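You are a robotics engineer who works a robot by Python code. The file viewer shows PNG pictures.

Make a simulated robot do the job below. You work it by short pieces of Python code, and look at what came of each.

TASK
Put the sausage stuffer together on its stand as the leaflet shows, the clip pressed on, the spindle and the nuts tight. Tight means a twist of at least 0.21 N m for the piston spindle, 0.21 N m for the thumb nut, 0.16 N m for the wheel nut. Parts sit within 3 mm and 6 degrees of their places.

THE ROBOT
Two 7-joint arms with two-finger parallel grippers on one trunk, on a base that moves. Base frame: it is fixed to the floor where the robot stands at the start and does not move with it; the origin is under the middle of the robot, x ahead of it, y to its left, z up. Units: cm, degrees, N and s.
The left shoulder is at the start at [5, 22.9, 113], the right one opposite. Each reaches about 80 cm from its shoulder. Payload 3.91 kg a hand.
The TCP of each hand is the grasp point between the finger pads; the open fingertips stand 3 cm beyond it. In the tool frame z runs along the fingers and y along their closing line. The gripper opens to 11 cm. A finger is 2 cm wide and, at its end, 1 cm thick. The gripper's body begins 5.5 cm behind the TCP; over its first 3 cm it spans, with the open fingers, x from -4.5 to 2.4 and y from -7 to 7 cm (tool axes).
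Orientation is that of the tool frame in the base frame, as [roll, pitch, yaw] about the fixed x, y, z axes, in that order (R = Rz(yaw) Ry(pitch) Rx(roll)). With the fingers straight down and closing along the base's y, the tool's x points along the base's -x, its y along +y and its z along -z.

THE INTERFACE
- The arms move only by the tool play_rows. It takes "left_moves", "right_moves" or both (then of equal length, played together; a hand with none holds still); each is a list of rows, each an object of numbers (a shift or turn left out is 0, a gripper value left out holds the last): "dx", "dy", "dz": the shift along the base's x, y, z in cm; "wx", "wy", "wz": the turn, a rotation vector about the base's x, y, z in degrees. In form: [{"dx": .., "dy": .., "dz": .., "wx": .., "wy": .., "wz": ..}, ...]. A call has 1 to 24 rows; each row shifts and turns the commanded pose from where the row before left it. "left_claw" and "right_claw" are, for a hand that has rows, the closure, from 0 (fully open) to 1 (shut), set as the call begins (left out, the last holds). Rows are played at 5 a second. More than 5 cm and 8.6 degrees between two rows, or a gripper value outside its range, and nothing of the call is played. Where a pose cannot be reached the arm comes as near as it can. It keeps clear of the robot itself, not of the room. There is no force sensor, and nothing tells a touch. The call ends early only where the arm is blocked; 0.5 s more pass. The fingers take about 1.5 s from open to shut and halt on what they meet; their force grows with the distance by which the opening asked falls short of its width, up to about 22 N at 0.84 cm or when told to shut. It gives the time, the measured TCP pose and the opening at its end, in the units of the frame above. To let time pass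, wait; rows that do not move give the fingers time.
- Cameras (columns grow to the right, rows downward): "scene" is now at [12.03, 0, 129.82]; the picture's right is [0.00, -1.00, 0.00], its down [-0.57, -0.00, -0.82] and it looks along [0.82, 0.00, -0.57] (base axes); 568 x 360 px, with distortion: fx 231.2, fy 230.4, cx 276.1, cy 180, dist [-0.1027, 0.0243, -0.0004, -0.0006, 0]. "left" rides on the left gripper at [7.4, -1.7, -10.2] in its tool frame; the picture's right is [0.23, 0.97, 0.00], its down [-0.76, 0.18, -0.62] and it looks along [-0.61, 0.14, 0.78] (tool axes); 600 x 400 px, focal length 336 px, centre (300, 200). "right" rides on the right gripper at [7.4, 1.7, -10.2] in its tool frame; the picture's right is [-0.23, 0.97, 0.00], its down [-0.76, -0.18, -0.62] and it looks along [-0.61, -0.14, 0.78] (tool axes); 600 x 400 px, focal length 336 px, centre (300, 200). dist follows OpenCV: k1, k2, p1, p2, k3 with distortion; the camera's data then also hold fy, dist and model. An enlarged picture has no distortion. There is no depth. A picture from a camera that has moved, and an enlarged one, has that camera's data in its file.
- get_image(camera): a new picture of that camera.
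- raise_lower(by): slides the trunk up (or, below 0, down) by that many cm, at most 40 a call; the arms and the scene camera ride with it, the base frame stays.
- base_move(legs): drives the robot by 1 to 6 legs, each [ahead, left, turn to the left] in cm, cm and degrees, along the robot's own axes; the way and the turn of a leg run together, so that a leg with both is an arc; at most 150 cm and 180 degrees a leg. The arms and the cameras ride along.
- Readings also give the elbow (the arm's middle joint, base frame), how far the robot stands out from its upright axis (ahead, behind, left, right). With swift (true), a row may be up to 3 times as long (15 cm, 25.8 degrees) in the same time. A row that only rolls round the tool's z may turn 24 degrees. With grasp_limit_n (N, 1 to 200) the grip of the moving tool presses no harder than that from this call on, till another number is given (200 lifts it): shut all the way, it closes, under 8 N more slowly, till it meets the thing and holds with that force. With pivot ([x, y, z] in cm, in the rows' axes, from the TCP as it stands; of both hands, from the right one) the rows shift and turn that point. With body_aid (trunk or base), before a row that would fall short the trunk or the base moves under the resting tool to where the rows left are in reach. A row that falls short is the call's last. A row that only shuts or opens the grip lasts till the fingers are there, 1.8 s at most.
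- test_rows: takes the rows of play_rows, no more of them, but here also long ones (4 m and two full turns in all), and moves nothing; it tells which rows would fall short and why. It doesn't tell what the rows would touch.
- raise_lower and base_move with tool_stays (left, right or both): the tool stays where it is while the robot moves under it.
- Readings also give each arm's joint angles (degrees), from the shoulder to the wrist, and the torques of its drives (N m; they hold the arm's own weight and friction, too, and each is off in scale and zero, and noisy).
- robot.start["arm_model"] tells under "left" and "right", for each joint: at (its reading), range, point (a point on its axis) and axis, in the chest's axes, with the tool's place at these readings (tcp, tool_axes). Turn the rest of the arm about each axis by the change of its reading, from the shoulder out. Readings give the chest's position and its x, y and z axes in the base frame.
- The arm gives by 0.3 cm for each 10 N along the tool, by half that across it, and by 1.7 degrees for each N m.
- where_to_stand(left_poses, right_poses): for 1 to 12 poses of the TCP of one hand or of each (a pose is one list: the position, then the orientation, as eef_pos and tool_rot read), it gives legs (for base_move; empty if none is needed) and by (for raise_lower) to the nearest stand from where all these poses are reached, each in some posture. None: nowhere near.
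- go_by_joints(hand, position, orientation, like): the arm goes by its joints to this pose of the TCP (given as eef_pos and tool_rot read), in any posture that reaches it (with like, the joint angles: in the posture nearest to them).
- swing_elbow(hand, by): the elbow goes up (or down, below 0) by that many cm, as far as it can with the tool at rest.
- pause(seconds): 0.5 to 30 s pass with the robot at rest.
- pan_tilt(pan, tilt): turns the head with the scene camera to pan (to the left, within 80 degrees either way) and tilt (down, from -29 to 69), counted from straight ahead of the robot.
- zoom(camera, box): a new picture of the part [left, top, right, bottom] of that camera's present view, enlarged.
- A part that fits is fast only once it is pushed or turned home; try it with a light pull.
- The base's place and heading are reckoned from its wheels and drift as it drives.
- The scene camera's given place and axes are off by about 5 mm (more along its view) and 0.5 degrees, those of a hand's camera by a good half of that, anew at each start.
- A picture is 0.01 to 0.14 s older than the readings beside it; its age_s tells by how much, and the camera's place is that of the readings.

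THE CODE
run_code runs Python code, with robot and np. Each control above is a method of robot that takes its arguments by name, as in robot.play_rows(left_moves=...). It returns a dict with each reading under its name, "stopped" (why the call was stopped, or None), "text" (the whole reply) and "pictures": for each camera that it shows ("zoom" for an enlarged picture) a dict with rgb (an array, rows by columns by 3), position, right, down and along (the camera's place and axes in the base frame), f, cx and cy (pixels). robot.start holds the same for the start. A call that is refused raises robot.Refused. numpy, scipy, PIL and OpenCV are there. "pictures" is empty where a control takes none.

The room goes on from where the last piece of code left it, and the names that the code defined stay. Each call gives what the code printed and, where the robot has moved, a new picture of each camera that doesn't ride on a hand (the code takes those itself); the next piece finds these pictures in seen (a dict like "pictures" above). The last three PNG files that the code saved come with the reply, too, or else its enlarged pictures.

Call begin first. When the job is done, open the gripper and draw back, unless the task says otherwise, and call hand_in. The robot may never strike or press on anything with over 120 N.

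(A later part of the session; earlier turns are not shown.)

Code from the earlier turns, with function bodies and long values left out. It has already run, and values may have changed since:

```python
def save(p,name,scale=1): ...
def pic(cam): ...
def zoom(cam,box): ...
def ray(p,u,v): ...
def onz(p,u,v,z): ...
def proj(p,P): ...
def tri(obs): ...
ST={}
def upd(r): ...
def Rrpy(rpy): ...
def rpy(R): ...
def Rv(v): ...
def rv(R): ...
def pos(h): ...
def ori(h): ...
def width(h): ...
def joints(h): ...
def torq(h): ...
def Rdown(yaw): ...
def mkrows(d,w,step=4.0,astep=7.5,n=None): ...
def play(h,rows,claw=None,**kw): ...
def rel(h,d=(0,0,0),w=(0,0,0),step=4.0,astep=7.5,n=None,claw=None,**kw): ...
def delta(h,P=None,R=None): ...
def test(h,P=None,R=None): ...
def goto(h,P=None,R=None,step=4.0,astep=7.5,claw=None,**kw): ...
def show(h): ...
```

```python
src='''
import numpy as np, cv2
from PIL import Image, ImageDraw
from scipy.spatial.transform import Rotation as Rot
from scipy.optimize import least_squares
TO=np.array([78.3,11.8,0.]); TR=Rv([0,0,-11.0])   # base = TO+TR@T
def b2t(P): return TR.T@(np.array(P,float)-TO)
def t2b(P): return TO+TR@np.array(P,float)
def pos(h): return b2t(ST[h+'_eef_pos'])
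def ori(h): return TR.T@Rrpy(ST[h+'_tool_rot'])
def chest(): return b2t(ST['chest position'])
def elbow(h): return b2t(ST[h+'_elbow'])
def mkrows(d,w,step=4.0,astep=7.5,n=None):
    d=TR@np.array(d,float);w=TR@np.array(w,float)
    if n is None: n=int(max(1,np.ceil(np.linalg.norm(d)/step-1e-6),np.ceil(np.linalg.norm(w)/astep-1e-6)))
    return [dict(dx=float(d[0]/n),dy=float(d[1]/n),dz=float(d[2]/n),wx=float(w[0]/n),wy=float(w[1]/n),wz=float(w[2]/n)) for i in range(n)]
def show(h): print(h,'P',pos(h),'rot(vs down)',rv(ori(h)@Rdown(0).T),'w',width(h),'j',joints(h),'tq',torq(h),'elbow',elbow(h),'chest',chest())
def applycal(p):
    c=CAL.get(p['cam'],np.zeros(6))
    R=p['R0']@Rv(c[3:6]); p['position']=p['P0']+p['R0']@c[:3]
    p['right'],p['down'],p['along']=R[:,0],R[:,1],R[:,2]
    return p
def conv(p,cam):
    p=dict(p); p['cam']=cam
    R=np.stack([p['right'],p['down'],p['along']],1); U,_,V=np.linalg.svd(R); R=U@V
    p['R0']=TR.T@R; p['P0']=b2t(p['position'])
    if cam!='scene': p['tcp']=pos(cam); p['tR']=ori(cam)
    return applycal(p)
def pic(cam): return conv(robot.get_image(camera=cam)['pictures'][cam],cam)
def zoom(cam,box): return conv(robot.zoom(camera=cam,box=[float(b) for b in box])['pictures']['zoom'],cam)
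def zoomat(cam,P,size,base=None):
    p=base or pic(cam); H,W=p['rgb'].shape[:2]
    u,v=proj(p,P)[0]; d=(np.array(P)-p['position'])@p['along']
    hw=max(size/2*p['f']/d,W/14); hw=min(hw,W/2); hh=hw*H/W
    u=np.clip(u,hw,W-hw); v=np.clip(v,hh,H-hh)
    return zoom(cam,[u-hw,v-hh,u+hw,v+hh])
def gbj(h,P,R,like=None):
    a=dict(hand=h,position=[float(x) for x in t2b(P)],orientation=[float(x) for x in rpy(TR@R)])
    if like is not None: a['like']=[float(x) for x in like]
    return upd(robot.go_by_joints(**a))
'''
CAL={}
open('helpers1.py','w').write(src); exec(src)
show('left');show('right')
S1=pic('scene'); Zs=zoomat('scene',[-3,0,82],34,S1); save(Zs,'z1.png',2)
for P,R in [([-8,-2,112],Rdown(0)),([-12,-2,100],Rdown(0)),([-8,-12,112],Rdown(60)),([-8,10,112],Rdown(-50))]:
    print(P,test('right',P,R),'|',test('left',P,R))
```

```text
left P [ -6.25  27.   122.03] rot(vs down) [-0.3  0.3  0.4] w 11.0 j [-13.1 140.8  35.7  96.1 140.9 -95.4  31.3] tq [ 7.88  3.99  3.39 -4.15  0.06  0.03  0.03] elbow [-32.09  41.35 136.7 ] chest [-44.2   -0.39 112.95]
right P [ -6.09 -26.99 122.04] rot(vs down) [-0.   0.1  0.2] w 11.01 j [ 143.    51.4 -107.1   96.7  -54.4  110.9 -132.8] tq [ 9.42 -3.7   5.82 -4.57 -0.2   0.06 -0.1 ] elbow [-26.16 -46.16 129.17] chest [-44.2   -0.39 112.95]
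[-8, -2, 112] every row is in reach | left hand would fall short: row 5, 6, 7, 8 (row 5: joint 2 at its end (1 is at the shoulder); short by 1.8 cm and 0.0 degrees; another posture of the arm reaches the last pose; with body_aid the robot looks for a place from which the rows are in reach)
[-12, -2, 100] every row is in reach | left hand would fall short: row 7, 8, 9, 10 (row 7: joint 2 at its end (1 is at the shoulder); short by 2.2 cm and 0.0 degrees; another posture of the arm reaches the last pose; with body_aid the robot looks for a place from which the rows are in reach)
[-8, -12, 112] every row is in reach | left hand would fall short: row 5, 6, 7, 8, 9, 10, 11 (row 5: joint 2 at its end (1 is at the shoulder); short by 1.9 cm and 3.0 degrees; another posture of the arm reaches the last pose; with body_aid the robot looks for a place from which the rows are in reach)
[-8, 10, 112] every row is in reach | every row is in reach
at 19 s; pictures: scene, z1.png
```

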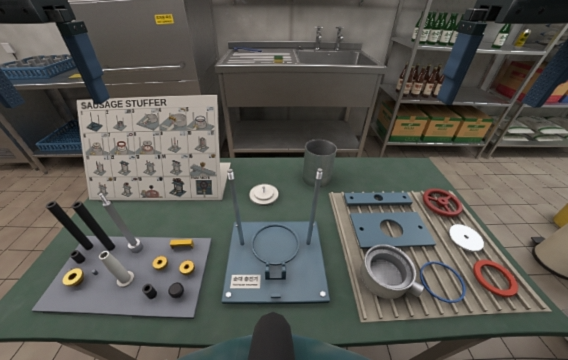

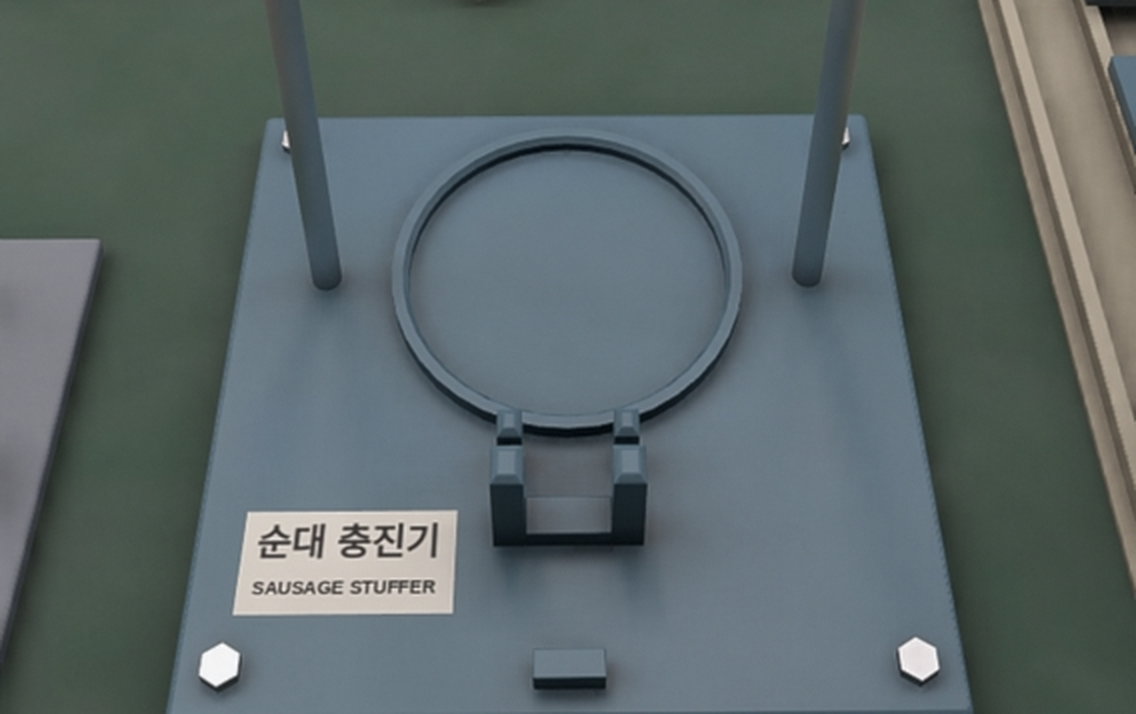

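```python
src='''
AM=robot.start['arm_model']
def fk_chest(h,q,full=False):
    m=AM[h]; R=np.eye(3); t=np.zeros(3); pts=[]; axs=[]
    for i in range(7):
        a=np.array(m['axis'][i]); a=a/np.linalg.norm(a); p=np.array(m['point'][i])
        pts.append(R@p+t); axs.append(R@a)
        Ri=Rv(a*(q[i]-m['at'][i])); t=R@(p-Ri@p)+t; R=R@Ri
    P=R@np.array(m['tcp'])+t; Rt=R@np.array(m['tool_axes']).T
    return (P,Rt,np.array(pts),np.array(axs)) if full else (P,Rt)
def chestR(): return TR.T@np.array(ST['chest axes']).T
def fk(h,q,dz=0):
    P,R,pts,axs=fk_chest(h,q,True); C=chestR(); c=chest()+[0,0,dz]
    return C@P+c,C@R,pts@C.T+c,axs@C.T
def ik(h,P,R,q0,dz=0,margin=4,w=0.002):
    lim=np.array(AM[h]['range']); lo=lim[:,0]+margin; hi=lim[:,1]-margin
    q0=np.clip(np.array(q0,float),lo+.01,hi-.01)
    def f(q):
        p,r,pts,ax=fk(h,q,dz); return np.r_[p-P,rv(r@R.T)*0.3,w*(q-q0)]
    def J(q):
        p,r,pts,ax=fk(h,q,dz); return np.vstack([np.cross(ax,p-pts).T*np.pi/180,ax.T*0.3,w*np.eye(7)])
    s=least_squares(f,q0,J,bounds=(lo,hi),max_nfev=60)
    return s.x,np.linalg.norm(s.fun[:6])
def ikall(h,P,R,dz=0,n=24,margin=4,seed=0):
    rng=np.random.default_rng(seed); lim=np.array(AM[h]['range']); out=[]
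    for i in range(n):
        q,e=ik(h,np.array(P,float),R,rng.uniform(lim[:,0],lim[:,1]),dz,margin)
        if e<0.1: out.append((q,np.min(np.minimum(q-lim[:,0],lim[:,1]-q)),fk(h,q,dz)[2][3]))
    return sorted(out,key=lambda o:-o[1])
'''
open('helpers2.py','w').write(src); exec(src)
for h in('left','right'):
    P,R,_,_=fk(h,joints(h)); print(P-pos(h),rv(R@ori(h).T))
goto('right',[-16,-3,114],Rdown(0)); show('right')
p=pic('right'); Image.fromarray(p['rgb'][::-1,::-1]).resize((1200,800),Image.LANCZOS).save('r.png')
for o in ikall('left',[0,0,95],Rdown(0)): print(o)
```

```text
[ 0.11 -0.04  0.  ] [ 0.03 -0.1  -0.11]
[ 0.06 -0.03  0.02] [ 0.06 -0.16 -0.05]
goto err [ 0.09 -0.11 -0.36] [ 0.1 -0.1 -0.2]
right P [-16.09  -2.89 114.36] rot(vs down) [-0.1  0.1  0.2] w 11.01 j [ 141.7   21.  -100.7  113.4  -42.    82.   -95.9] tq [ 8.7   2.16  4.9  -5.96 -0.28 -0.08 -0.14] elbow [-20.59 -32.36 136.16] chest [-44.18  -0.41 112.96]
(array([ 106.  ,   12.73, -107.81,   91.87,  -74.4 ,   75.81, -105.55]), np.float64(35.72728048497825), array([ -9.68,  27.64, 120.82]))
(array([ 116.41,    8.07, -120.97,   91.87,  118.06,  -65.05,   69.91]), np.float64(26.03017859816225), array([-11.15,  25.31, 125.8 ]))
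(array([  91.66,   14.93,  -90.17,   91.85,  -88.4 ,   90.2 , -103.37]), np.float64(24.802049398904032), array([ -8.88,  28.73, 113.83]))
(array([  85.22,   14.52,  -82.29,   91.85,  -94.46,   96.63, -103.53]), np.float64(18.37144812895299), array([ -8.91,  28.53, 110.68]))
(array([ 129.36,   -2.78, -138.61,   91.87,  141.49,  -51.62,   56.83]), np.float64(8.390950847680273), array([-14.44,  19.82, 131.4 ]))
(array([  73.67,   11.51,  -67.98,   91.87,   73.75, -108.45,   74.29]), np.float64(6.5523843387987455), array([ -9.61,  27.04, 105.03]))
(array([  71.23,   10.48,  -64.91,   91.88,   70.93, -111.  ,   73.41]), np.float64(4.000000000045318), array([ -9.88,  26.52, 103.85]))
(array([  71.24,   10.47,  -64.92,   91.87,   70.94, -111.  ,   73.41]), np.float64(4.000000000000014), array([ -9.87,  26.52, 103.85]))
(array([  71.24,   10.47,  -64.92,   91.86,   70.95, -111.  ,   73.41]), np.float64(4.000000000000014), array([ -9.87,  26.52, 103.85]))
(array([  71.25,   10.48,  -64.92,   91.87,   70.95, -111.  ,   73.43]), np.float64(4.000000000000014), array([ -9.87,  26.52, 103.85]))
at 20 s; pictures: scene, r.png
```

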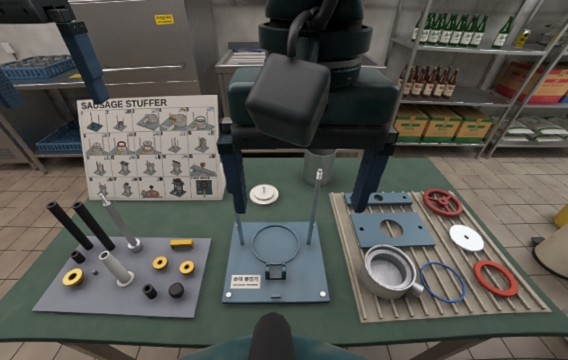

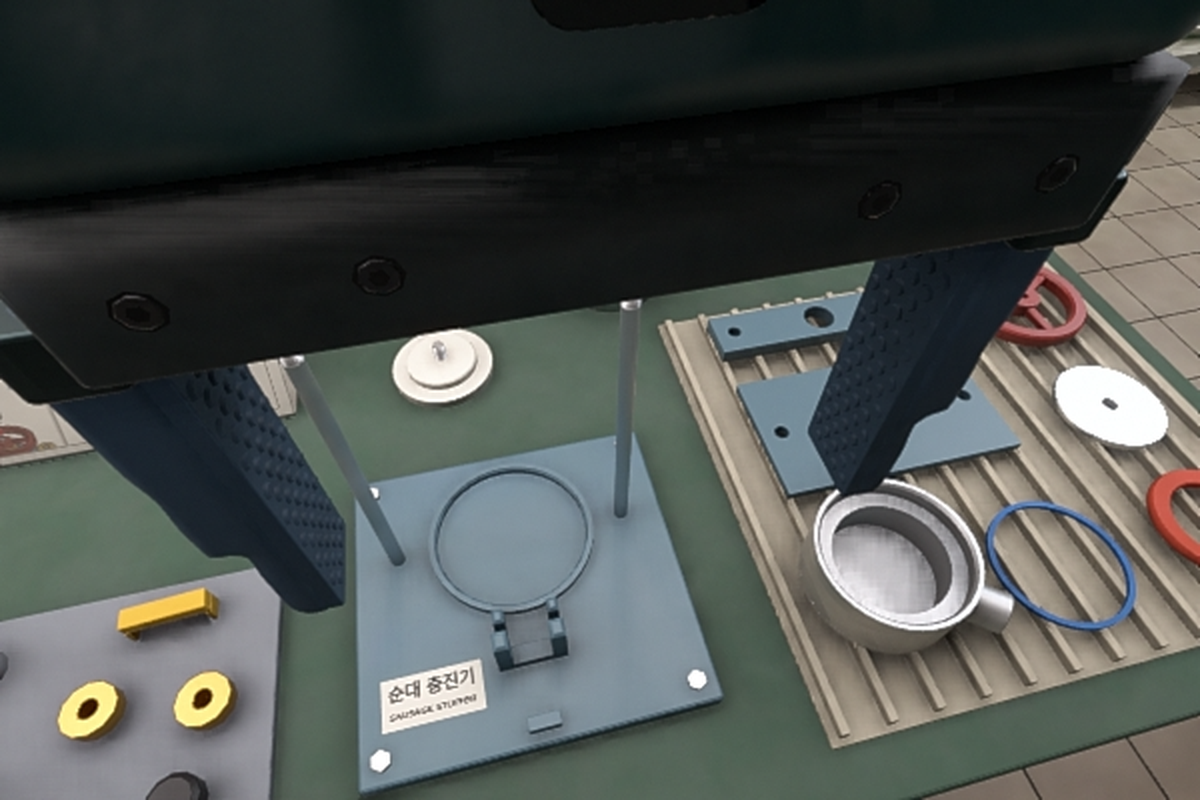

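```python
FE={}
for n,(u,v,z) in dict(l0=(248,512,81.2),l1=(458,510,81.2),l2=(454,612,81.2),l3=(233,615,81.2),b0=(219,664,81.5),b1=(918,659,81.5),b2=(283,138,81.5),b3=(840,135,81.5)).items():
    FE[n]=onz(Zs,u/2,v/2,z); print(n,FE[n])
FE['b2']=np.array([4.9,FE['b0'][1],81.5]);FE['b3']=np.array([4.9,FE['b1'][1],81.5])
src='''
def upsave(p,name,scale=2,flip=None,marks=None):
    im=Image.fromarray(np.asarray(p['rgb']).astype(np.uint8)); im=im.resize((int(im.width*scale),int(im.height*scale)),Image.LANCZOS)
    if marks is not None:
        d=ImageDraw.Draw(im)
        for u,v in np.atleast_2d(marks):
            u=(u+OFF)*scale;v=(v+OFF)*scale; d.ellipse([u-1.5,v-1.5,u+1.5,v+1.5],fill=(0,255,0))
    if flip: im=im.rotate(180)
    im.save(name)
OFF=0.0
def det_label(z):
    g=z['rgb'].astype(np.float32)[...,0]; pr=proj(z,[FE['l%d'%i] for i in range(4)])
    c=pr.mean(0)
    m=np.zeros(g.shape,np.uint8); cv2.fillPoly(m,[np.int32(c+(pr-c)*0.8)],1)
    if m.sum()<100: return None
    hi=np.percentile(g[m>0],80)
    m2=np.zeros(g.shape,np.uint8); cv2.fillPoly(m2,[np.int32(c+(pr-c)*1.7)],1)
    lo=np.percentile(g[m2>0],35)
    b=(cv2.GaussianBlur(g,(0,0),0.7)>(hi+lo)/2).astype(np.uint8)
    cs,_=cv2.findContours(b,cv2.RETR_EXTERNAL,cv2.CHAIN_APPROX_NONE)
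    A=cv2.contourArea(np.float32(pr))
    cs=[k for k in cs if 0.8<cv2.contourArea(k)/A<1.25]
    if not cs: return None
    k=min(cs,key=lambda k:np.linalg.norm(k[:,0].mean(0)-c)); ap=cv2.approxPolyDP(k,0.03*cv2.arcLength(k,True),True)[:,0].astype(float)
    if len(ap)!=4: return None
    ap=np.array([ap[np.argmin(np.linalg.norm(ap-ap.mean(0)+c-q,axis=1))] for q in pr])
    lines=[]
    from scipy.ndimage import map_coordinates
    for i in range(4):
        a,b_=ap[i],ap[(i+1)%4]; t=(b_-a)/np.linalg.norm(b_-a); n=np.array([-t[1],t[0]]); pts=[]
        for s in np.linspace(.1,.9,25):
            o=a+(b_-a)*s; ss=np.arange(-4,4.01,.25); Q=o+ss[:,None]*n
            pf=map_coordinates(g,[Q[:,1],Q[:,0]],order=1,mode='nearest'); gr=np.abs(np.gradient(pf))**2
            pts.append(o+n*(gr@ss)/gr.sum())
        pts=np.array(pts); m_=pts.mean(0); d=np.linalg.svd(pts-m_)[2][0]; nn=np.array([-d[1],d[0]])
        if np.std((pts-m_)@nn)>0.6: return None
        lines.append(np.r_[nn,-nn@m_])
    out=[np.cross(lines[i-1],lines[i]) for i in range(4)]
    return np.array([o[:2]/o[2] for o in out])+0.5
def det_bolt(z,P):
    g=z['rgb'].astype(np.float32)[...,0]; c=proj(z,P)[0]
    ring=proj(z,[P+0.55*np.array([np.cos(a),np.sin(a),0]) for a in np.linspace(0,2*np.pi,13)[:-1]]); A=cv2.contourArea(np.float32(ring)); r=np.sqrt(A/np.pi)
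    yy,xx=np.mgrid[:g.shape[0],:g.shape[1]]; m=np.hypot(xx-c[0],yy-c[1])<3*r
    if m.sum()<50: return None
    hi=np.percentile(g[m],96); lo=np.median(g[m])
    if hi-lo<40: return None
    b=((g>lo+0.7*(hi-lo))&m).astype(np.uint8); b=cv2.morphologyEx(b,cv2.MORPH_OPEN,np.ones((3,3)))
    n,lab,st,ce=cv2.connectedComponentsWithStats(b)
    if n<2: return None
    i=1+np.argmax(st[1:,4])
    if not 0.65<st[i,4]/A<1.25: return None
    return ce[i]+0.5
OBS=[]
def observe(cam,store=True,base=None):
    p=base or pic(cam); H,W=p['rgb'].shape[:2]; out=[]
    c=np.mean([FE['l%d'%i] for i in range(4)],0); u,v=proj(p,c)[0]
    if 0<u<W and 0<v<H:
        z=zoomat(cam,c,13,p); d=det_label(z)
        if d is not None:
            zz={k:w for k,w in z.items() if k!='rgb'}
            out+=[('l%d'%i,zz,d[i]) for i in range(4)]
    for n in ['b0','b1','b2','b3']:
        u,v=proj(p,FE[n])[0]
        if 5<u<W-5 and 5<v<H-5:
            z=zoomat(cam,FE[n],7,p); d=det_bolt(z,FE[n])
            if d is not None: out.append((n,{k:w for k,w in z.items() if k!='rgb'},d))
    if store: OBS.append(out)
    return out
def resid(out):
    return {n:(onz(z,d[0],d[1],FE[n][2])-FE[n])[:2].round(2).tolist() for n,z,d in out}
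def settle(t=0.5): upd(robot.pause(seconds=t))
'''
open('helpers3.py','w').write(src); exec(src)
settle(); show('right')
print(resid(observe('right')))
print(resid(observe('scene')))
save(pic('right'),'r.png')
```

```text
l0 [-8.13  9.47 81.2 ]
l1 [-8.04  3.22 81.2 ]
l2 [-11.04   3.16  81.2 ]
l3 [-11.16   9.42  81.2 ]
b0 [-12.63   9.53  81.5 ]
b1 [-12.39  -9.75  81.5 ]
b2 [ 5.63 10.29 81.5 ]
b3 [ 5.87 -9.75 81.5 ]
right P [-15.94  -2.94 114.26] rot(vs down) [-0.   0.1  0.2] w 11.01 j [ 141.6   21.1 -100.6  113.3  -42.    81.9  -96. ] tq [ 9.02  2.63  4.88 -5.64 -0.21  0.02 -0.09] elbow [-20.49 -32.21 136.12] chest [-44.2   -0.4  112.96]
{'l0': [-0.55, -0.25], 'l1': [-0.57, -0.15], 'l2': [-0.54, -0.13], 'l3': [-0.5, -0.24], 'b0': [-0.49, -0.26], 'b1': [-0.51, -0.02]}
{'l0': [-0.02, 0.01], 'l1': [-0.03, 0.03], 'l2': [-0.05, 0.04], 'l3': [-0.01, 0.01], 'b0': [-0.03, -0.01], 'b1': [-0.01, -0.02]}
at 21 s; pictures: scene, r.png
```

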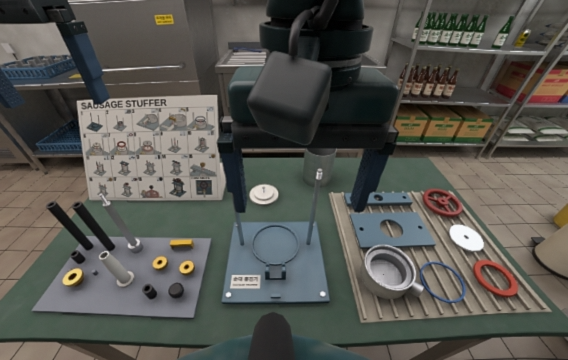

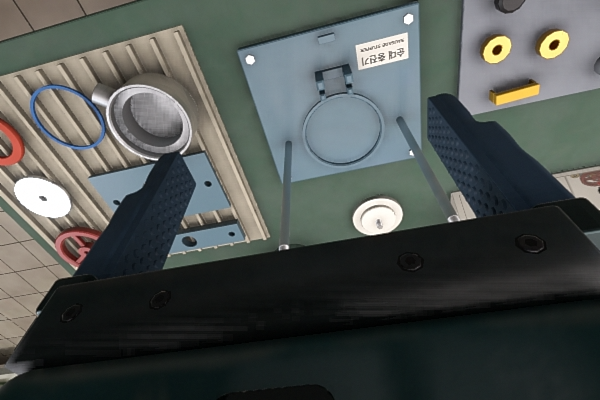

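```python
def onx(p,u,v,x):
    o,d=ray(p,u,v); return o+d*(x-o[0])/d[0]
def ony(p,u,v,y):
    o,d=ray(p,u,v); return o+d*(y-o[1])/d[1]
print(onz(Zs,327/2,280/2,81.2),onz(Zs,807/2,276/2,81.2))
print(onx(S1,230,170,0),onx(S1,320,171,0))
def lookpose(h,target,dist,R,px=(300,110)):
    s=1 if h=='right' else -1
    al=np.array([-0.61,-0.14*s,0.78]);rt=np.array([-0.23*s,0.97,0]);dn=np.array([-0.76,-0.18*s,-0.62])
    d=al+rt*(px[0]-300)/336+dn*(px[1]-200)/336; d/=np.linalg.norm(d)
    return np.array(target)-R@(d*dist+np.array([7.4,1.7*s,-10.2]))
tg=[-7,1,81.3]
plan=[]
for yaw,pit,rol,dist in [(0,-15,0,46),(40,0,0,46),(80,0,0,46),(80,15,0,46),(40,10,-20,46),(0,20,0,44),(-35,10,0,46),(0,0,20,48),(0,0,0,56)]:
    R=Rv([0,0,yaw])@Rv([0,pit,0])@Rv([rol,0,0])@Rdown(0); P=lookpose('right',tg,dist,R)
    plan.append((P,R)); print(yaw,pit,rol,P,test('right',P,R)[:150])
```

```text
[-0.1   8.06 81.2 ] [ 0.14 -8.   81.2 ]
[  0.     8.09 103.88] [  0.    -7.97 103.71]
0 -15 0 [-25.58   3.38 109.35] right hand would fall short: row 2, 3, 4 (row 2: the arm would meet the robot's body; short by 1.2 cm and 1.0 degrees; no clear posture reaches the la
40 0 0 [-16.72  -4.04 113.2 ] every row is in reach
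80 0 0 [-11.2   -9.11 113.2 ] every row is in reach
80 15 0 [ -9.71  -0.62 114.88] every row is in reach
40 10 -20 [-19.63   7.56 111.87] every row is in reach
0 20 0 [ -6.02   3.21 112.94] every row is in reach
-35 10 0 [ -9.71   5.81 114.57] every row is in reach
0 0 20 [-18.47  -8.13 113.87] every row is in reach
0 0 0 [-21.62   4.27 122.35] right hand would fall short: row 4 (row 4: the arm would meet the robot's body; short by 1.9 cm and 0.0 degrees; the last pose is in reach with the tr
at 21 s; pictures: scene
```

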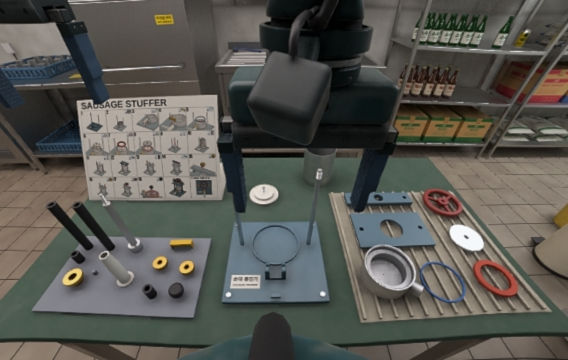

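```python
def visit(h,P,R):
    t=test(h,P,R)
    if t!='every row is in reach': print('skip',P,t[:120]); return False
    goto(h,P,R); settle(); return True
ims=[]
for P,R in plan[1:8]:
    if visit('right',P,R):
        print(pos('right')-P,resid(observe('right'))); ims.append(pic('right')['rgb'][::-1,::-1])
for P,R in [([-16,0,100],Rdown(0)),([-16,2,93],Rv([0,10,0])@Rdown(0)),([-15,-2,96],Rdown(45)),([-16,0,112],Rdown(0))]:
    if visit('right',P,R):
        print(pos('right')-P,resid(observe('right'))); ims.append(pic('right')['rgb'][::-1,::-1])
def mosaic(ims,name,cols=3,scale=1):
    h=max(i.shape[0] for i in ims);w=max(i.shape[1] for i in ims); rows=(len(ims)+cols-1)//cols
    M=np.zeros((rows*h,cols*w,3),np.uint8)
    for k,i in enumerate(ims): M[k//cols*h:k//cols*h+i.shape[0],k%cols*w:k%cols*w+i.shape[1]]=i
    im=Image.fromarray(M); im.resize((int(im.width*scale),int(im.height*scale)),Image.LANCZOS).save(name)
mosaic(ims,'m.png',4,0.6)
```

```text
[ 0.1   0.06 -0.1 ] {'l0': [-0.44, -0.42], 'l1': [-0.47, -0.33], 'l2': [-0.45, -0.3], 'l3': [-0.41, -0.42], 'b0': [-0.41, -0.42], 'b1': [-0.42, -0.21], 'b2': [0.14, -0.22], 'b3': [0.4, -0.01]}
[-0.12 -0.11 -0.04] {'b0': [-0.26, -0.43], 'b1': [-0.22, -0.18], 'b2': [0.28, -0.14], 'b3': [0.59, 0.08]}
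goto err [ 0.39 -0.03  0.38] [-0.02 -0.1   0.13]
[-0.4  -0.   -0.37] {'l0': [-0.36, -0.57], 'l1': [-0.39, -0.48], 'l2': [-0.37, -0.46], 'l3': [-0.32, -0.57], 'b0': [-0.34, -0.58], 'b1': [-0.35, -0.34], 'b2': [0.23, -0.37]}
goto err [-0.31  0.04 -0.28] [0.22 0.05 0.17]
[ 0.33 -0.07  0.28] {'l0': [-0.4, -0.35], 'l1': [-0.42, -0.28], 'l2': [-0.41, -0.25], 'l3': [-0.37, -0.35], 'b0': [-0.37, -0.37], 'b1': [-0.37, -0.21], 'b2': [0.21, -0.17], 'b3': [0.47, -0.02]}
goto err [-0.05  0.12  0.25] [-0.28  0.    0.1 ]
[ 0.04 -0.12 -0.24] {'l0': [-0.45, -0.2], 'l1': [-0.46, -0.14], 'l2': [-0.46, -0.12], 'l3': [-0.41, -0.2], 'b0': [-0.44, -0.22], 'b1': [-0.43, -0.1], 'b3': [0.42, 0.15]}
[0.07 0.09 0.2 ] {'l0': [-0.39, -0.05], 'l1': [-0.44, 0.01], 'l2': [-0.43, 0.05], 'l3': [-0.36, -0.03], 'b0': [-0.37, -0.05], 'b1': [-0.47, 0.09], 'b2': [0.2, 0.08], 'b3': [0.34, 0.26]}
goto err [ 0.04 -0.43  0.02] [0.1 0.3 0.1]
[-0.03  0.43 -0.02] {'l0': [-0.6, -0.09], 'l1': [-0.6, -0.01], 'l2': [-0.58, 0.01], 'l3': [-0.55, -0.09], 'b0': [-0.56, -0.1], 'b1': [-0.53, 0.1], 'b2': [-0.03, 0.12], 'b3': [0.25, 0.34]}
goto err [0.11 0.19 0.16] [ 0.1 -0.4  0.3]
[-0.2  -0.12 -0.07] {'l0': [-0.48, -0.26], 'l1': [-0.5, -0.14], 'l2': [-0.46, -0.12], 'l3': [-0.43, -0.25], 'b0': [-0.42, -0.27], 'b1': [-0.41, -0.0]}
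goto err [-0.23  0.17 -0.09] [-0.   0.1 -0.3]
[ 0.22 -0.16  0.12] {'l0': [-0.38, -0.08], 'l1': [-0.4, 0.03], 'l2': [-0.38, 0.05], 'l3': [-0.32, -0.07], 'b0': [-0.32, -0.09]}
[-0.25  0.03  0.04] {'l0': [-0.37, -0.31], 'l1': [-0.38, -0.19], 'l2': [-0.36, -0.16], 'l3': [-0.31, -0.3], 'b0': [-0.31, -0.29], 'b1': [-0.32, -0.04]}
[ 0.09 -0.09 -0.16] {'l0': [-0.38, -0.22], 'l1': [-0.4, -0.13], 'l2': [-0.38, -0.1], 'l3': [-0.33, -0.21], 'b0': [-0.34, -0.22], 'b1': [-0.35, -0.01]}
at 44 s; pictures: scene, m.png
```

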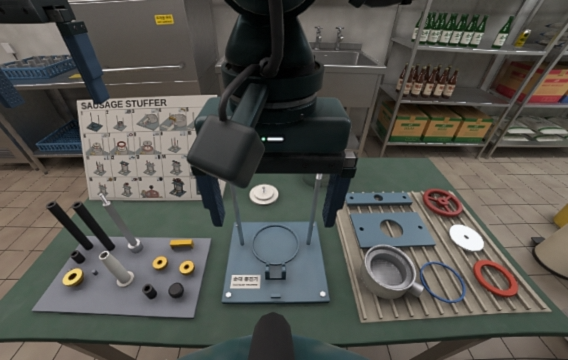

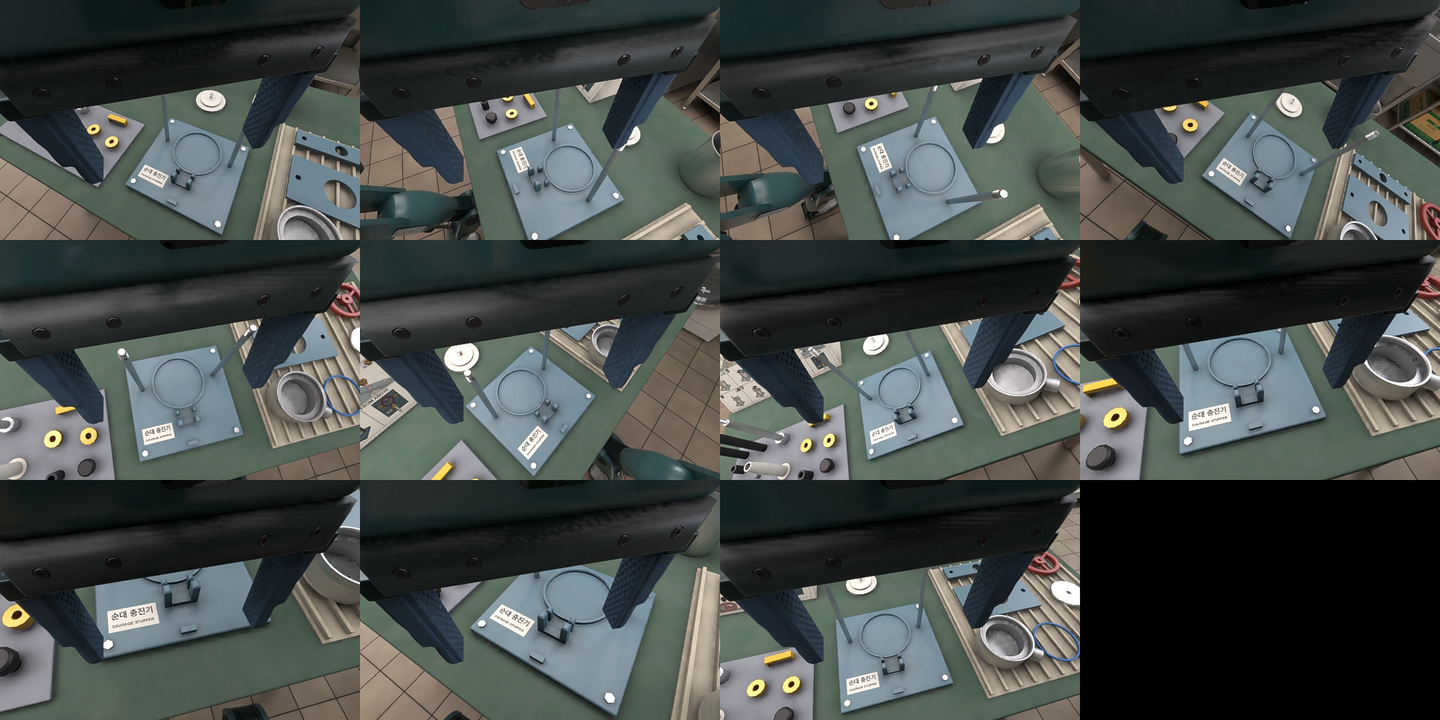

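```python
goto('right',[-10,-27,115],Rdown(0)); show('right')
r=gbj('left',[-10,27,116],Rdown(0),like=joints('right')); show('left'); print(r['text'][:200])
```

```text
goto err [ 0.24  0.22 -0.21] [-0.  -0.4  0.1]
right P [-10.24 -27.22 115.21] rot(vs down) [ 0.   0.4 -0.1] w 11.01 j [ 142.4   61.6 -109.4  115.2  -56.2  104.6 -125.8] tq [ 8.29 -4.79  5.79 -4.15 -0.27  0.07 -0.03] elbow [-28.68 -49.7  125.82] chest [-44.11  -0.36 113.03]
left P [ -9.93  27.1  116.02] rot(vs down) [-0.2 -0.1  0.1] w 11.0 j [ 137.2   61.3 -102.5  113.   -57.4  107.7 -125.9] tq [ 7.95 -5.03  4.33 -2.48  0.03  0.02  0.09] elbow [-28.06  48.86 124.74] chest [-44.27  -0.44 112.92]
t: 52.4
left_eef_pos: [73.72, 40.3, 116.02]
left_tool_rot: [-179.8, 0.1, 169.1]
left_width: 11.0
left_joint angles: [137.2, 61.3, -102.5, 113.0, -57.4, 107.7, -125.9]
left_joint torques: [7.95, -5.03,
at 52 s; pictures: scene
```

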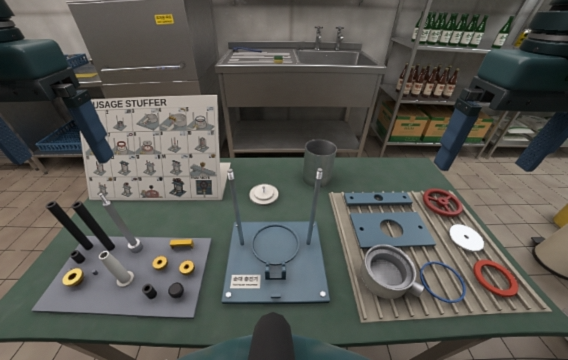

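```python
ims=[]
CMD=pos('left').copy()
planL=[]
for yaw,pit,rol,dist in [(0,5,0,46),(-40,0,0,46),(-80,0,0,46),(-80,15,0,46),(-40,10,20,46),(0,20,0,44),(35,10,0,46),(0,0,-20,48)]:
    R=Rv([0,0,yaw])@Rv([0,pit,0])@Rv([rol,0,0])@Rdown(0); planL.append((lookpose('left',tg,dist,R),R))
planL+=[([-16,0,112],Rdown(0)),([-16,2,100],Rdown(0)),([-16,4,93],Rv([0,10,0])@Rdown(0)),([-16,8,97],Rdown(-40)),([-16,4,112],Rdown(0))]
for P,R in planL:
    d,w=delta('left',P,R)
    if visit('left',P,R):
        CMD+=d
        o=observe('left'); print(pos('left')-CMD,len(o)); ims.append(pic('left')['rgb'][::-1,::-1])
goto('left',[-10,27,116],Rdown(0)); settle()
for pan,tilt in [(0,40),(25,45),(-25,45),(0,52),(0,30),(0,42)]:
    upd(robot.pan_tilt(pan=pan,tilt=tilt)); settle(); print(len(observe('scene')))
mosaic(ims,'m.png',4,0.6)
```

```text
[-0.08 -0.13  0.1 ] 7
[ 0.01 -0.2   0.13] 8
[ 0.11 -0.15  0.03] 8
goto err [ 0.23 -0.19  0.09] [-0.17  0.36  0.  ]
[-0.13 -0.09  0.03] 8
[-0.35 -0.09  0.13] 8
goto err [-0.27  0.03 -0.03] [-0.19 -0.2  -0.23]
[-0.1  -0.12  0.15] 8
goto err [0.08 0.09 0.34] [ 0.02  0.14 -0.32]
[-0.14 -0.18 -0.18] 7
[-0.09 -0.16 -0.2 ] 8
goto err [-0.08 -0.04 -0.34] [-0.4  0.1  0.3]
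[ 0.03 -0.17  0.1 ] 6
[-0.04 -0.29  0.14] 6
goto err [-0.22 -0.08  0.1 ] [0.3  0.4  0.15]
[ 0.18 -0.19  0.09] 6
goto err [ 0.17 -0.2  -0.02] [ 0.23 -0.19  0.  ]
[ 0.04 -0.03  0.11] 6
[-0.14 -0.21  0.2 ] 7
6
6
6
2
6
6
at 92 s; pictures: scene, m.png
```

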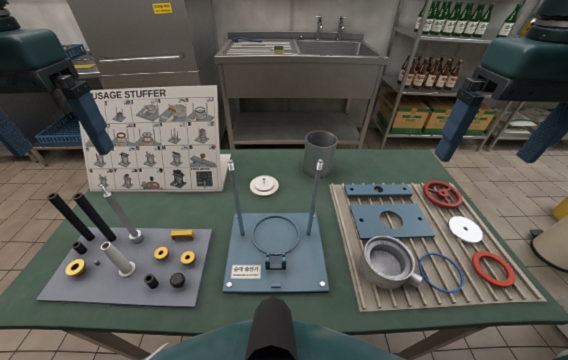

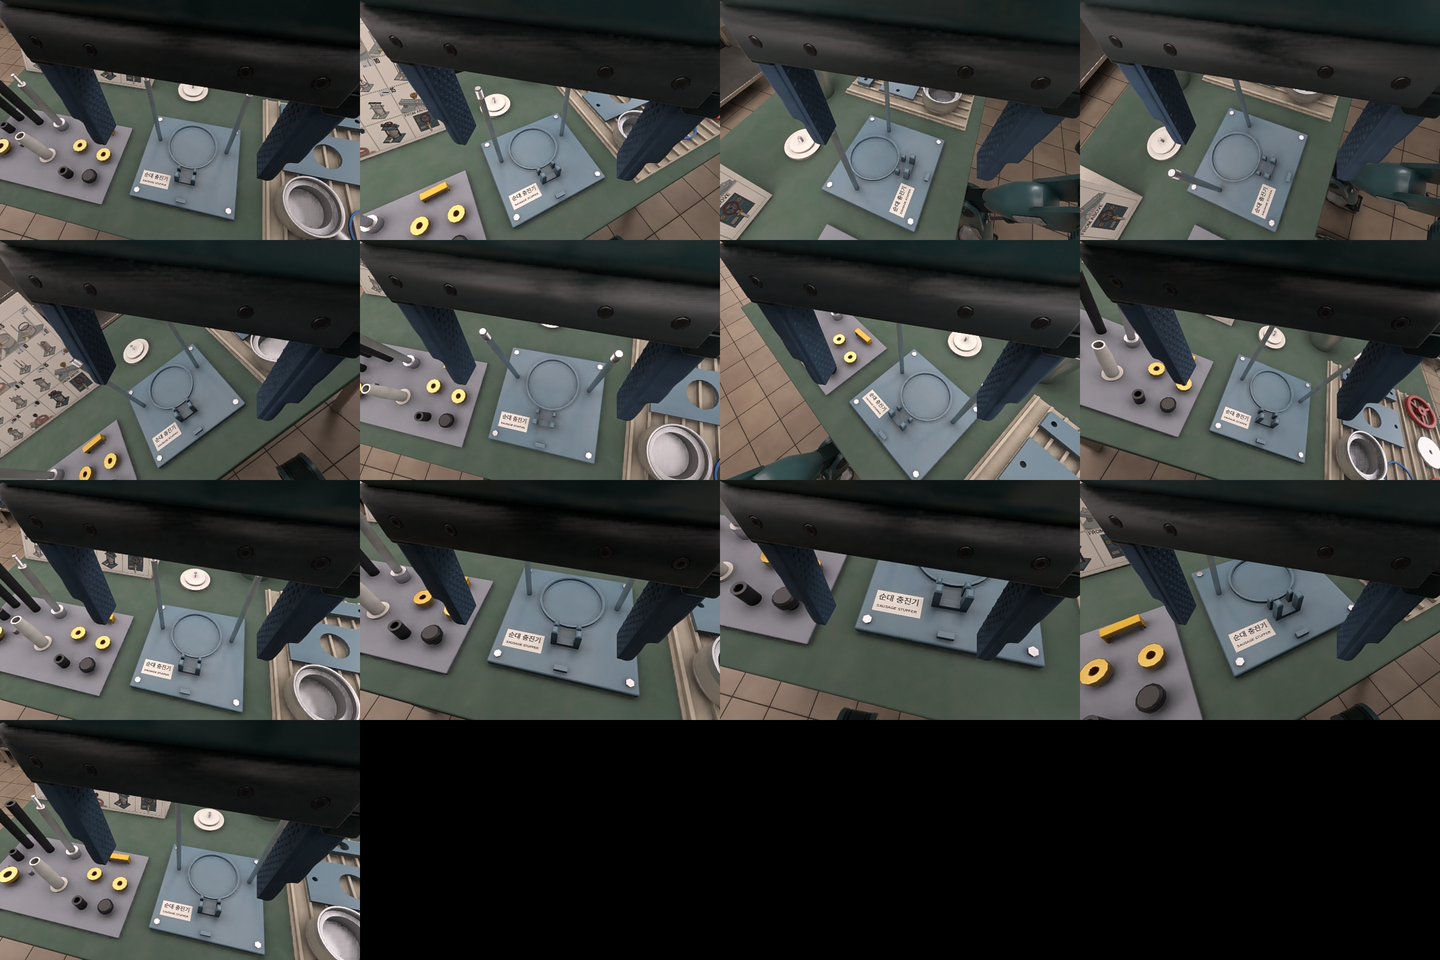

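```python
names=list(FE); cams=['right','left','scene']
def solve(OBS,verbose=True):
    flat=[(i,n,z,d) for i,o in enumerate(OBS) for n,z,d in o]
    def f(x):
        F=x[:24].reshape(8,3); C=x[24:].reshape(3,6); Rs=[Rv(c[3:]) for c in C]; res=[]
        for i,n,z,d in flat:
            k=cams.index(z['cam']); R=z['R0']@Rs[k]; P=z['P0']+z['R0']@C[k,:3]
            c=R.T@(F[names.index(n)]-P)
            res.append((np.array([z['cx']+z['f']*c[0]/c[2],z['cy']+z['f']*c[1]/c[2]])-d)*c[2]/z['f'])
        return np.r_[np.ravel(res),(C*np.array([.03/.3]*3+[.03/.4]*3)).ravel()]
    s=least_squares(f,np.r_[np.ravel([FE[n] for n in names]),np.zeros(18)],loss='soft_l1',f_scale=0.05)
    r=s.fun[:-18].reshape(-1,2)
    if verbose:
        for i,o in enumerate(OBS):
            m=[k for k,fl in enumerate(flat) if fl[0]==i]
            if m: print(i,o[0][1]['cam'],len(m),np.round(r[m].mean(0)*10,2),np.round(r[m].std(0)*10,2),'mm')
    return s.x
x=solve(OBS)
print(x[:24].reshape(8,3)); print(x[24:].reshape(3,6))
```

```text
0 right 6 [-0.03  0.49] [0.22 0.1 ] mm
1 scene 6 [ 0.03 -0.11] [0.05 0.04] mm
2 right 8 [0.42 0.16] [0.1  0.22] mm
3 right 4 [-0.24 -0.96] [0.42 0.15] mm
4 right 7 [-0.27  1.01] [0.12 0.22] mm
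5 right 8 [-0.18 -0.34] [0.22 0.2 ] mm
6 right 7 [ 0.36 -0.34] [0.06 0.15] mm
7 right 8 [ 0.35 -0.33] [0.36 0.27] mm
8 right 8 [-0.41  0.94] [0.2  0.16] mm
9 right 6 [0.39 0.54] [0.08 0.03] mm
10 right 5 [-1.08 -0.12] [0.11 0.09] mm
11 right 6 [ 0.1  -0.27] [0.06 0.27] mm
12 right 6 [-0.2  -0.86] [0.25 0.1 ] mm
13 left 7 [0.51 0.72] [0.16 0.08] mm
14 left 8 [-0.51 -0.23] [0.06 0.08] mm
15 left 8 [-0.01 -0.11] [0.15 0.15] mm
16 left 8 [0.   0.93] [0.06 0.1 ] mm
17 left 8 [ 0.12 -0.5 ] [0.4  0.22] mm
18 left 8 [0.13 0.5 ] [0.17 0.11] mm
19 left 7 [ 1.2  -0.04] [0.2  0.23] mm
20 left 8 [-0.45 -0.46] [0.15 0.21] mm
21 left 6 [-0.46  0.62] [0.02 0.05] mm
22 left 6 [ 0.09 -0.26] [0.09 0.03] mm
23 left 6 [-0.13 -0.04] [0.31 0.11] mm
24 left 6 [0.18 0.06] [0.04 0.05] mm
25 left 7 [-0.05 -0.49] [0.31 0.12] mm
26 scene 6 [ 0.01 -0.08] [0.05 0.05] mm
27 scene 6 [0.54 0.17] [0.41 0.12] mm
28 scene 6 [-0.52  0.23] [0.33 0.13] mm
29 scene 2 [-0.28  0.28] [0.02 0.04] mm
30 scene 6 [ 0.11 -0.28] [0.08 0.07] mm
31 scene 6 [-0.05  0.01] [0.04 0.03] mm
[[ -8.32   9.35  81.23]
 [ -8.28   3.12  81.23]
 [-11.29   3.09  81.22]
 [-11.34   9.32  81.2 ]
 [-12.85   9.41  81.55]
 [-12.7   -9.86  81.61]
 [  5.39   9.56  81.67]
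 [  5.55  -9.69  81.72]]
[[-0.1  -0.06 -0.42 -0.54  0.08  0.31]
 [-0.01 -0.27 -0.3  -0.22  0.02 -0.19]
 [ 0.2   0.41 -0.31  0.33  0.01  0.25]]
at 92 s; pictures: none, as the robot has not moved
```

```python
for n,F in zip(names,x[:24].reshape(8,3)): FE[n]=F
for c,C in zip(cams,x[24:].reshape(3,6)): CAL[c]=C
src='''
from scipy.ndimage import map_coordinates
def ortho(p,c,size,res=700,ax=((0,-1,0),(-1,0,0)),grid=1.0,marks=None):
    """warp picture onto the plane through c spanned by ax (picture right, picture down)"""
    c=np.array(c,float); a,b=np.array(ax[0],float),np.array(ax[1],float)
    s=((np.arange(res)+.5)/res-.5)*size; U,V=np.meshgrid(s,s)
    uv=proj(p,c+U.reshape(-1,1)*a+V.reshape(-1,1)*b).reshape(res,res,2).astype(np.float32)-0.5
    im=Image.fromarray(cv2.remap(p['rgb'],uv[...,0],uv[...,1],cv2.INTER_CUBIC)); d=ImageDraw.Draw(im,'RGBA')
    if grid:
        for k,e in enumerate((a,b)):
            c0=c@e
            for g in np.arange(np.ceil((c0-size/2)/grid),np.floor((c0+size/2)/grid)+1)*grid:
                t=((g-c0)/size+.5)*res; val=g*np.sign(e.sum())
                if k==0: d.line([t,0,t,res],fill=(255,255,0,60)); d.text((t+2,2),'%g'%round(val+0,2),fill=(255,255,0,255))
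                else: d.line([0,t,res,t],fill=(255,255,0,60)); d.text((2,t+1),'%g'%round(val+0,2),fill=(255,255,0,255))
    if marks is not None:
        for M in np.atleast_2d(marks):
            o=p['position']; n=np.cross(a,b); M=o+(M-o)*((c-o)@n)/((M-o)@n)
            u=((M-c)@a/size+.5)*res; v=((M-c)@b/size+.5)*res; d.ellipse([u-1,v-1,u+1,v+1],fill=(0,255,0,255))
    return np.array(im)
def circ(c,r,n=72,a0=0,a1=360,R=None):
    a=np.radians(np.linspace(a0,a1,n,endpoint=(a1-a0)<360)); P=np.stack([np.cos(a),np.sin(a),0*a],1)*r
    if R is not None: P=P@R.T
    return P+np.array(c,float)
def over(p,marks=None,scale=2,flip=None,col=(0,255,0)):
    if flip is None: flip=(p['down'][2]>0 if abs(p['down'][2])>0.3 else p['down'][0]>0)
    im=Image.fromarray(p['rgb']); im=im.resize((int(im.width*scale),int(im.height*scale)),Image.LANCZOS)
    if marks is not None:
        d=ImageDraw.Draw(im)
        for u,v in proj(p,np.vstack(marks))*scale: d.ellipse([u-1,v-1,u+1,v+1],fill=col)
    return np.array(im.rotate(180) if flip else im)
def put(a,name): Image.fromarray(a).save(name)
def unflip(p,u,v,scale=2):
    H,W=p['rgb'].shape[:2]; flip=(p['down'][2]>0 if abs(p['down'][2])>0.3 else p['down'][0]>0)
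    return (p,W-u/scale,H-v/scale) if flip else (p,u/scale,v/scale)
def edge_find(p,P,rng,sign=0,minc=4):
    """for a 3D polyline P: nearest strong edge along the picture normal, within rng cm. returns uv, normals, strength"""
    uv=proj(p,P); t=np.gradient(uv,axis=0); t/=np.linalg.norm(t,axis=1,keepdims=True)+1e-9; n=np.stack([-t[:,1],t[:,0]],1)
    if 'gs' not in p: p['gs']=cv2.GaussianBlur(p['rgb'].astype(np.float32),(0,0),1.0)
    g=p['gs']; H,W=g.shape[:2]; k=p['f']/((P-p['position'])@p['along']); w=max(3,float(np.mean(k))*rng)
    ss=np.arange(-w,w+.01,.25); out=[];st=[]
    for i in range(len(P)):
        acc=0
        for j in(-2,0,2):
            Q=uv[i]-0.5+ss[:,None]*n[i]+j*t[i]
            acc=acc+np.stack([map_coordinates(g[...,c],[Q[:,1],Q[:,0]],order=1,mode='nearest') for c in range(3)],1)/3
        d=np.gradient(acc,axis=0)*4; m=np.linalg.norm(d,axis=1)/1.73
        if sign: m=m*(np.sign(d.sum(1))==sign)
        mm=m*np.exp(-0.5*(ss/w)**2); j=np.argmax(mm); sl=slice(max(0,j-5),j+6); ww=m[sl]**3+1e-9
        out.append(uv[i]+n[i]*(ww@ss[sl])/ww.sum())
        ok=3<uv[i,0]<W-3 and 3<uv[i,1]<H-3 and 1<j<len(ss)-2
        st.append(m[j] if ok and m[j]>minc/2 else 0)
    return np.array(out),n,np.array(st),k
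def fit(model,x0,rngs=(0.25,0.15,0.08,0.06),prior=None,verbose=True):
    """model(x)-> list of (picture, 3D polyline[, sign])"""
    x=np.array(x0,float); x0=x.copy()
    for rng in rngs:
        E=[edge_find(m[0],m[1],rng,m[2] if len(m)>2 else 0) for m in model(x)]
        def f(x):
            r=[(((proj(m[0],m[1])-e[0])*e[1]).sum(1)/e[3])[e[2]>0] for m,e in zip(model(x),E)]
            if prior is not None: r.append((x-x0)/np.array(prior)*0.02)
            return np.concatenate(r)
        s=least_squares(f,x,loss='cauchy',f_scale=max(0.012,rng/5)); x=s.x
    if verbose: print('fit',np.round(x,3).tolist(),'n',len(s.fun),'med|r| mm %.2f'%(10*np.median(np.abs(s.fun))),'inl %.2f'%np.mean(np.abs(s.fun)<0.03))
    return x
def fine(h,P=None,R=None,tol=0.07,it=3):
    for i in range(it):
        d,w=delta(h,P,R)
        if np.linalg.norm(d)<tol and np.linalg.norm(w)<0.35: break
        rel(h,d*0.9,w*0.7 if np.linalg.norm(w)>0.25 else (0,0,0)); settle()
def go(h,P=None,R=None,**kw):
    t=test(h,P,R)
    if t!='every row is in reach': raise Exception(t)
    d,w=delta(h,P,R); r=rel(h,d,w,**kw)
    if r.get('stopped'): raise Exception(r['stopped'])
    settle()
'''
open('helpers4.py','w').write(src); exec(src)
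PI={}
PI['s_ring']=zoomat('scene',[-2,0,81.5],26)
go('right',[-12,-3,112],Rdown(0)); go('right',[-6,-1,100],Rv([0,12,0])@Rdown(0)) if False else None
go('right',[-13,0,100],Rv([0,10,0])@Rdown(0))
PI['r_ring1']=zoomat('right',[-2,0,81.5],24); PI['r_fork1']=zoomat('right',[-7.5,0,83],11)
go('right',[-13,-1,97],Rdown(70))
PI['r_fork2']=zoomat('right',[-7.5,0,83],13);p=pic('right')
put(over(PI['r_ring1']),'a.png');put(over(PI['r_fork1']),'b.png');put(over(p),'c.png')
```

```text
at 99 s; pictures: scene, a.png, b.png, c.png
```

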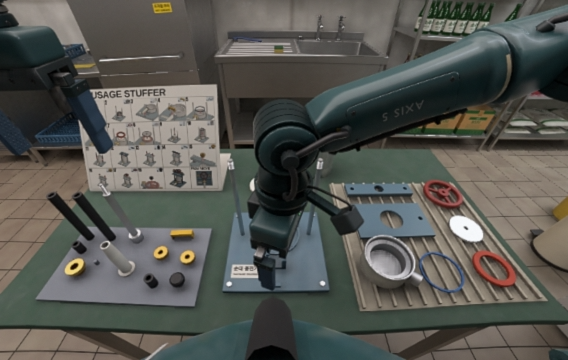

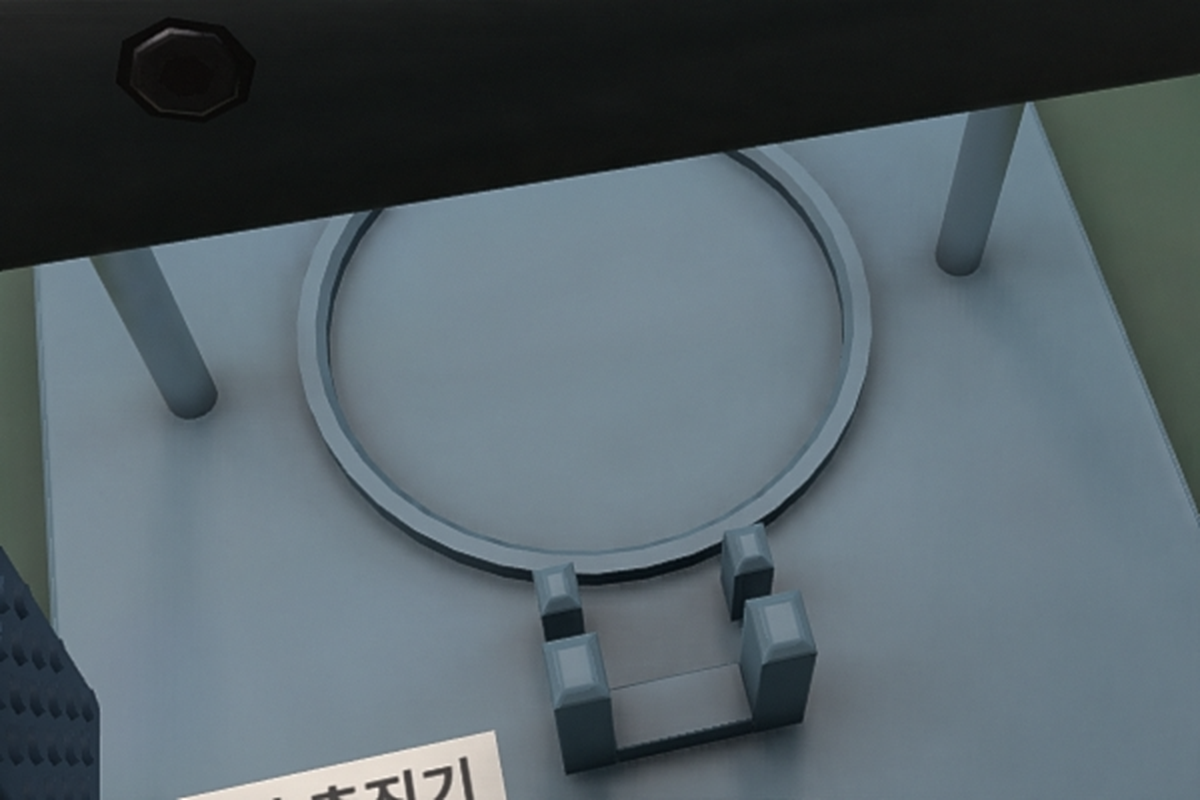

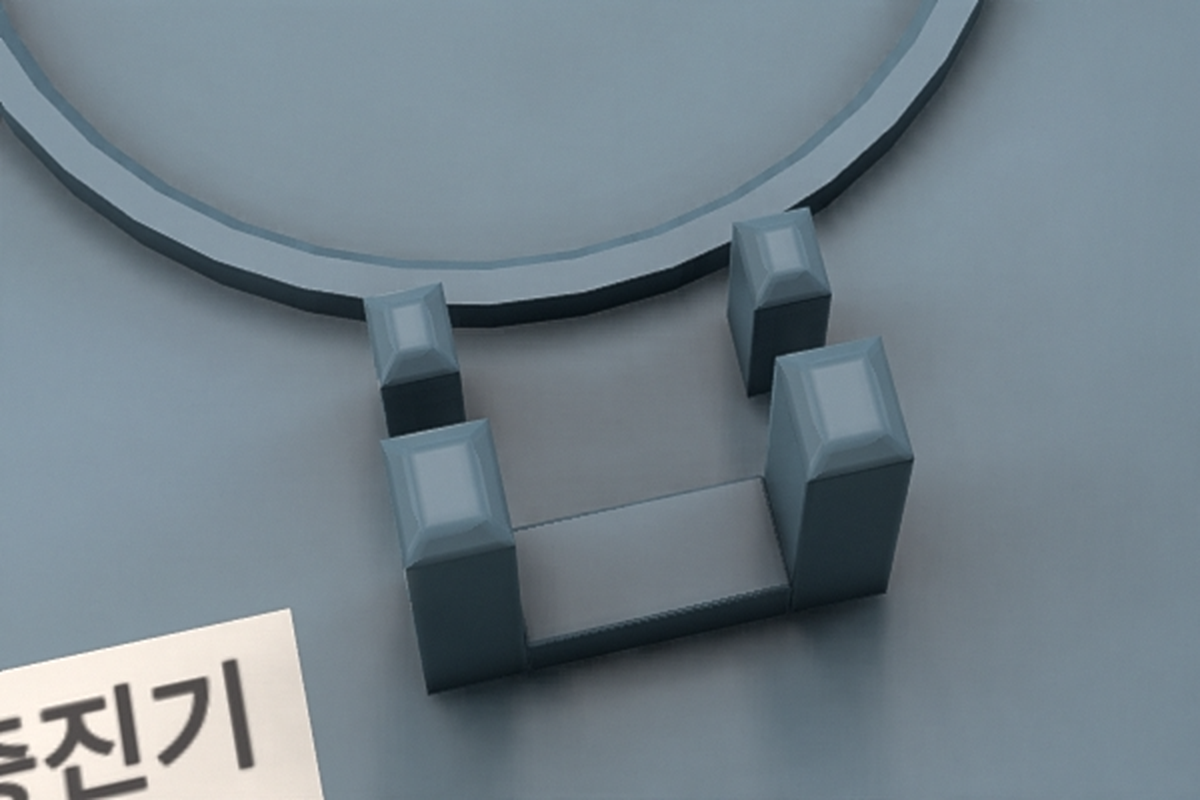

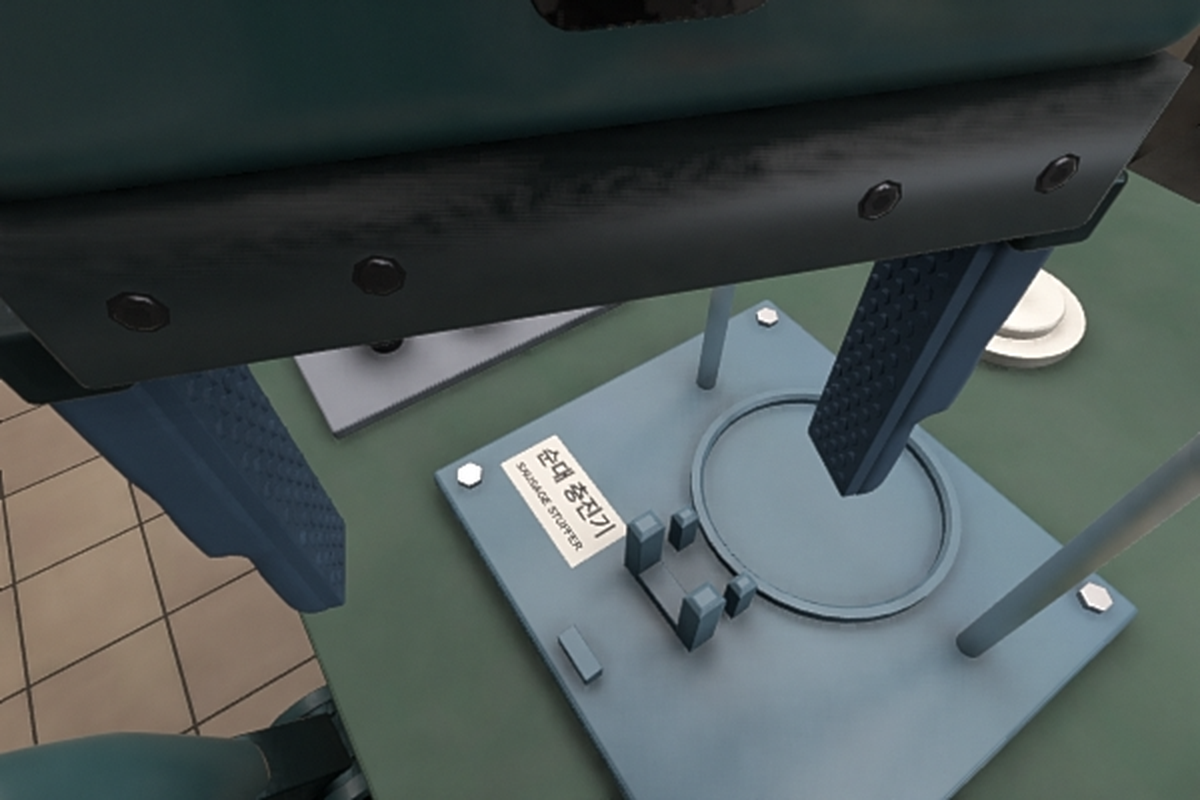

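```python
PI['r_ring2']=zoomat('right',[-1,0,81.5],22)
put(over(PI['r_fork2']),'a.png')
put(ortho(PI['s_ring'],[-3,0,81.7],18,900),'b.png')
put(ortho(PI['r_ring2'],[-3,0,81.7],18,900),'c.png')
```

```text
at 99 s; pictures: a.png, b.png, c.png
```

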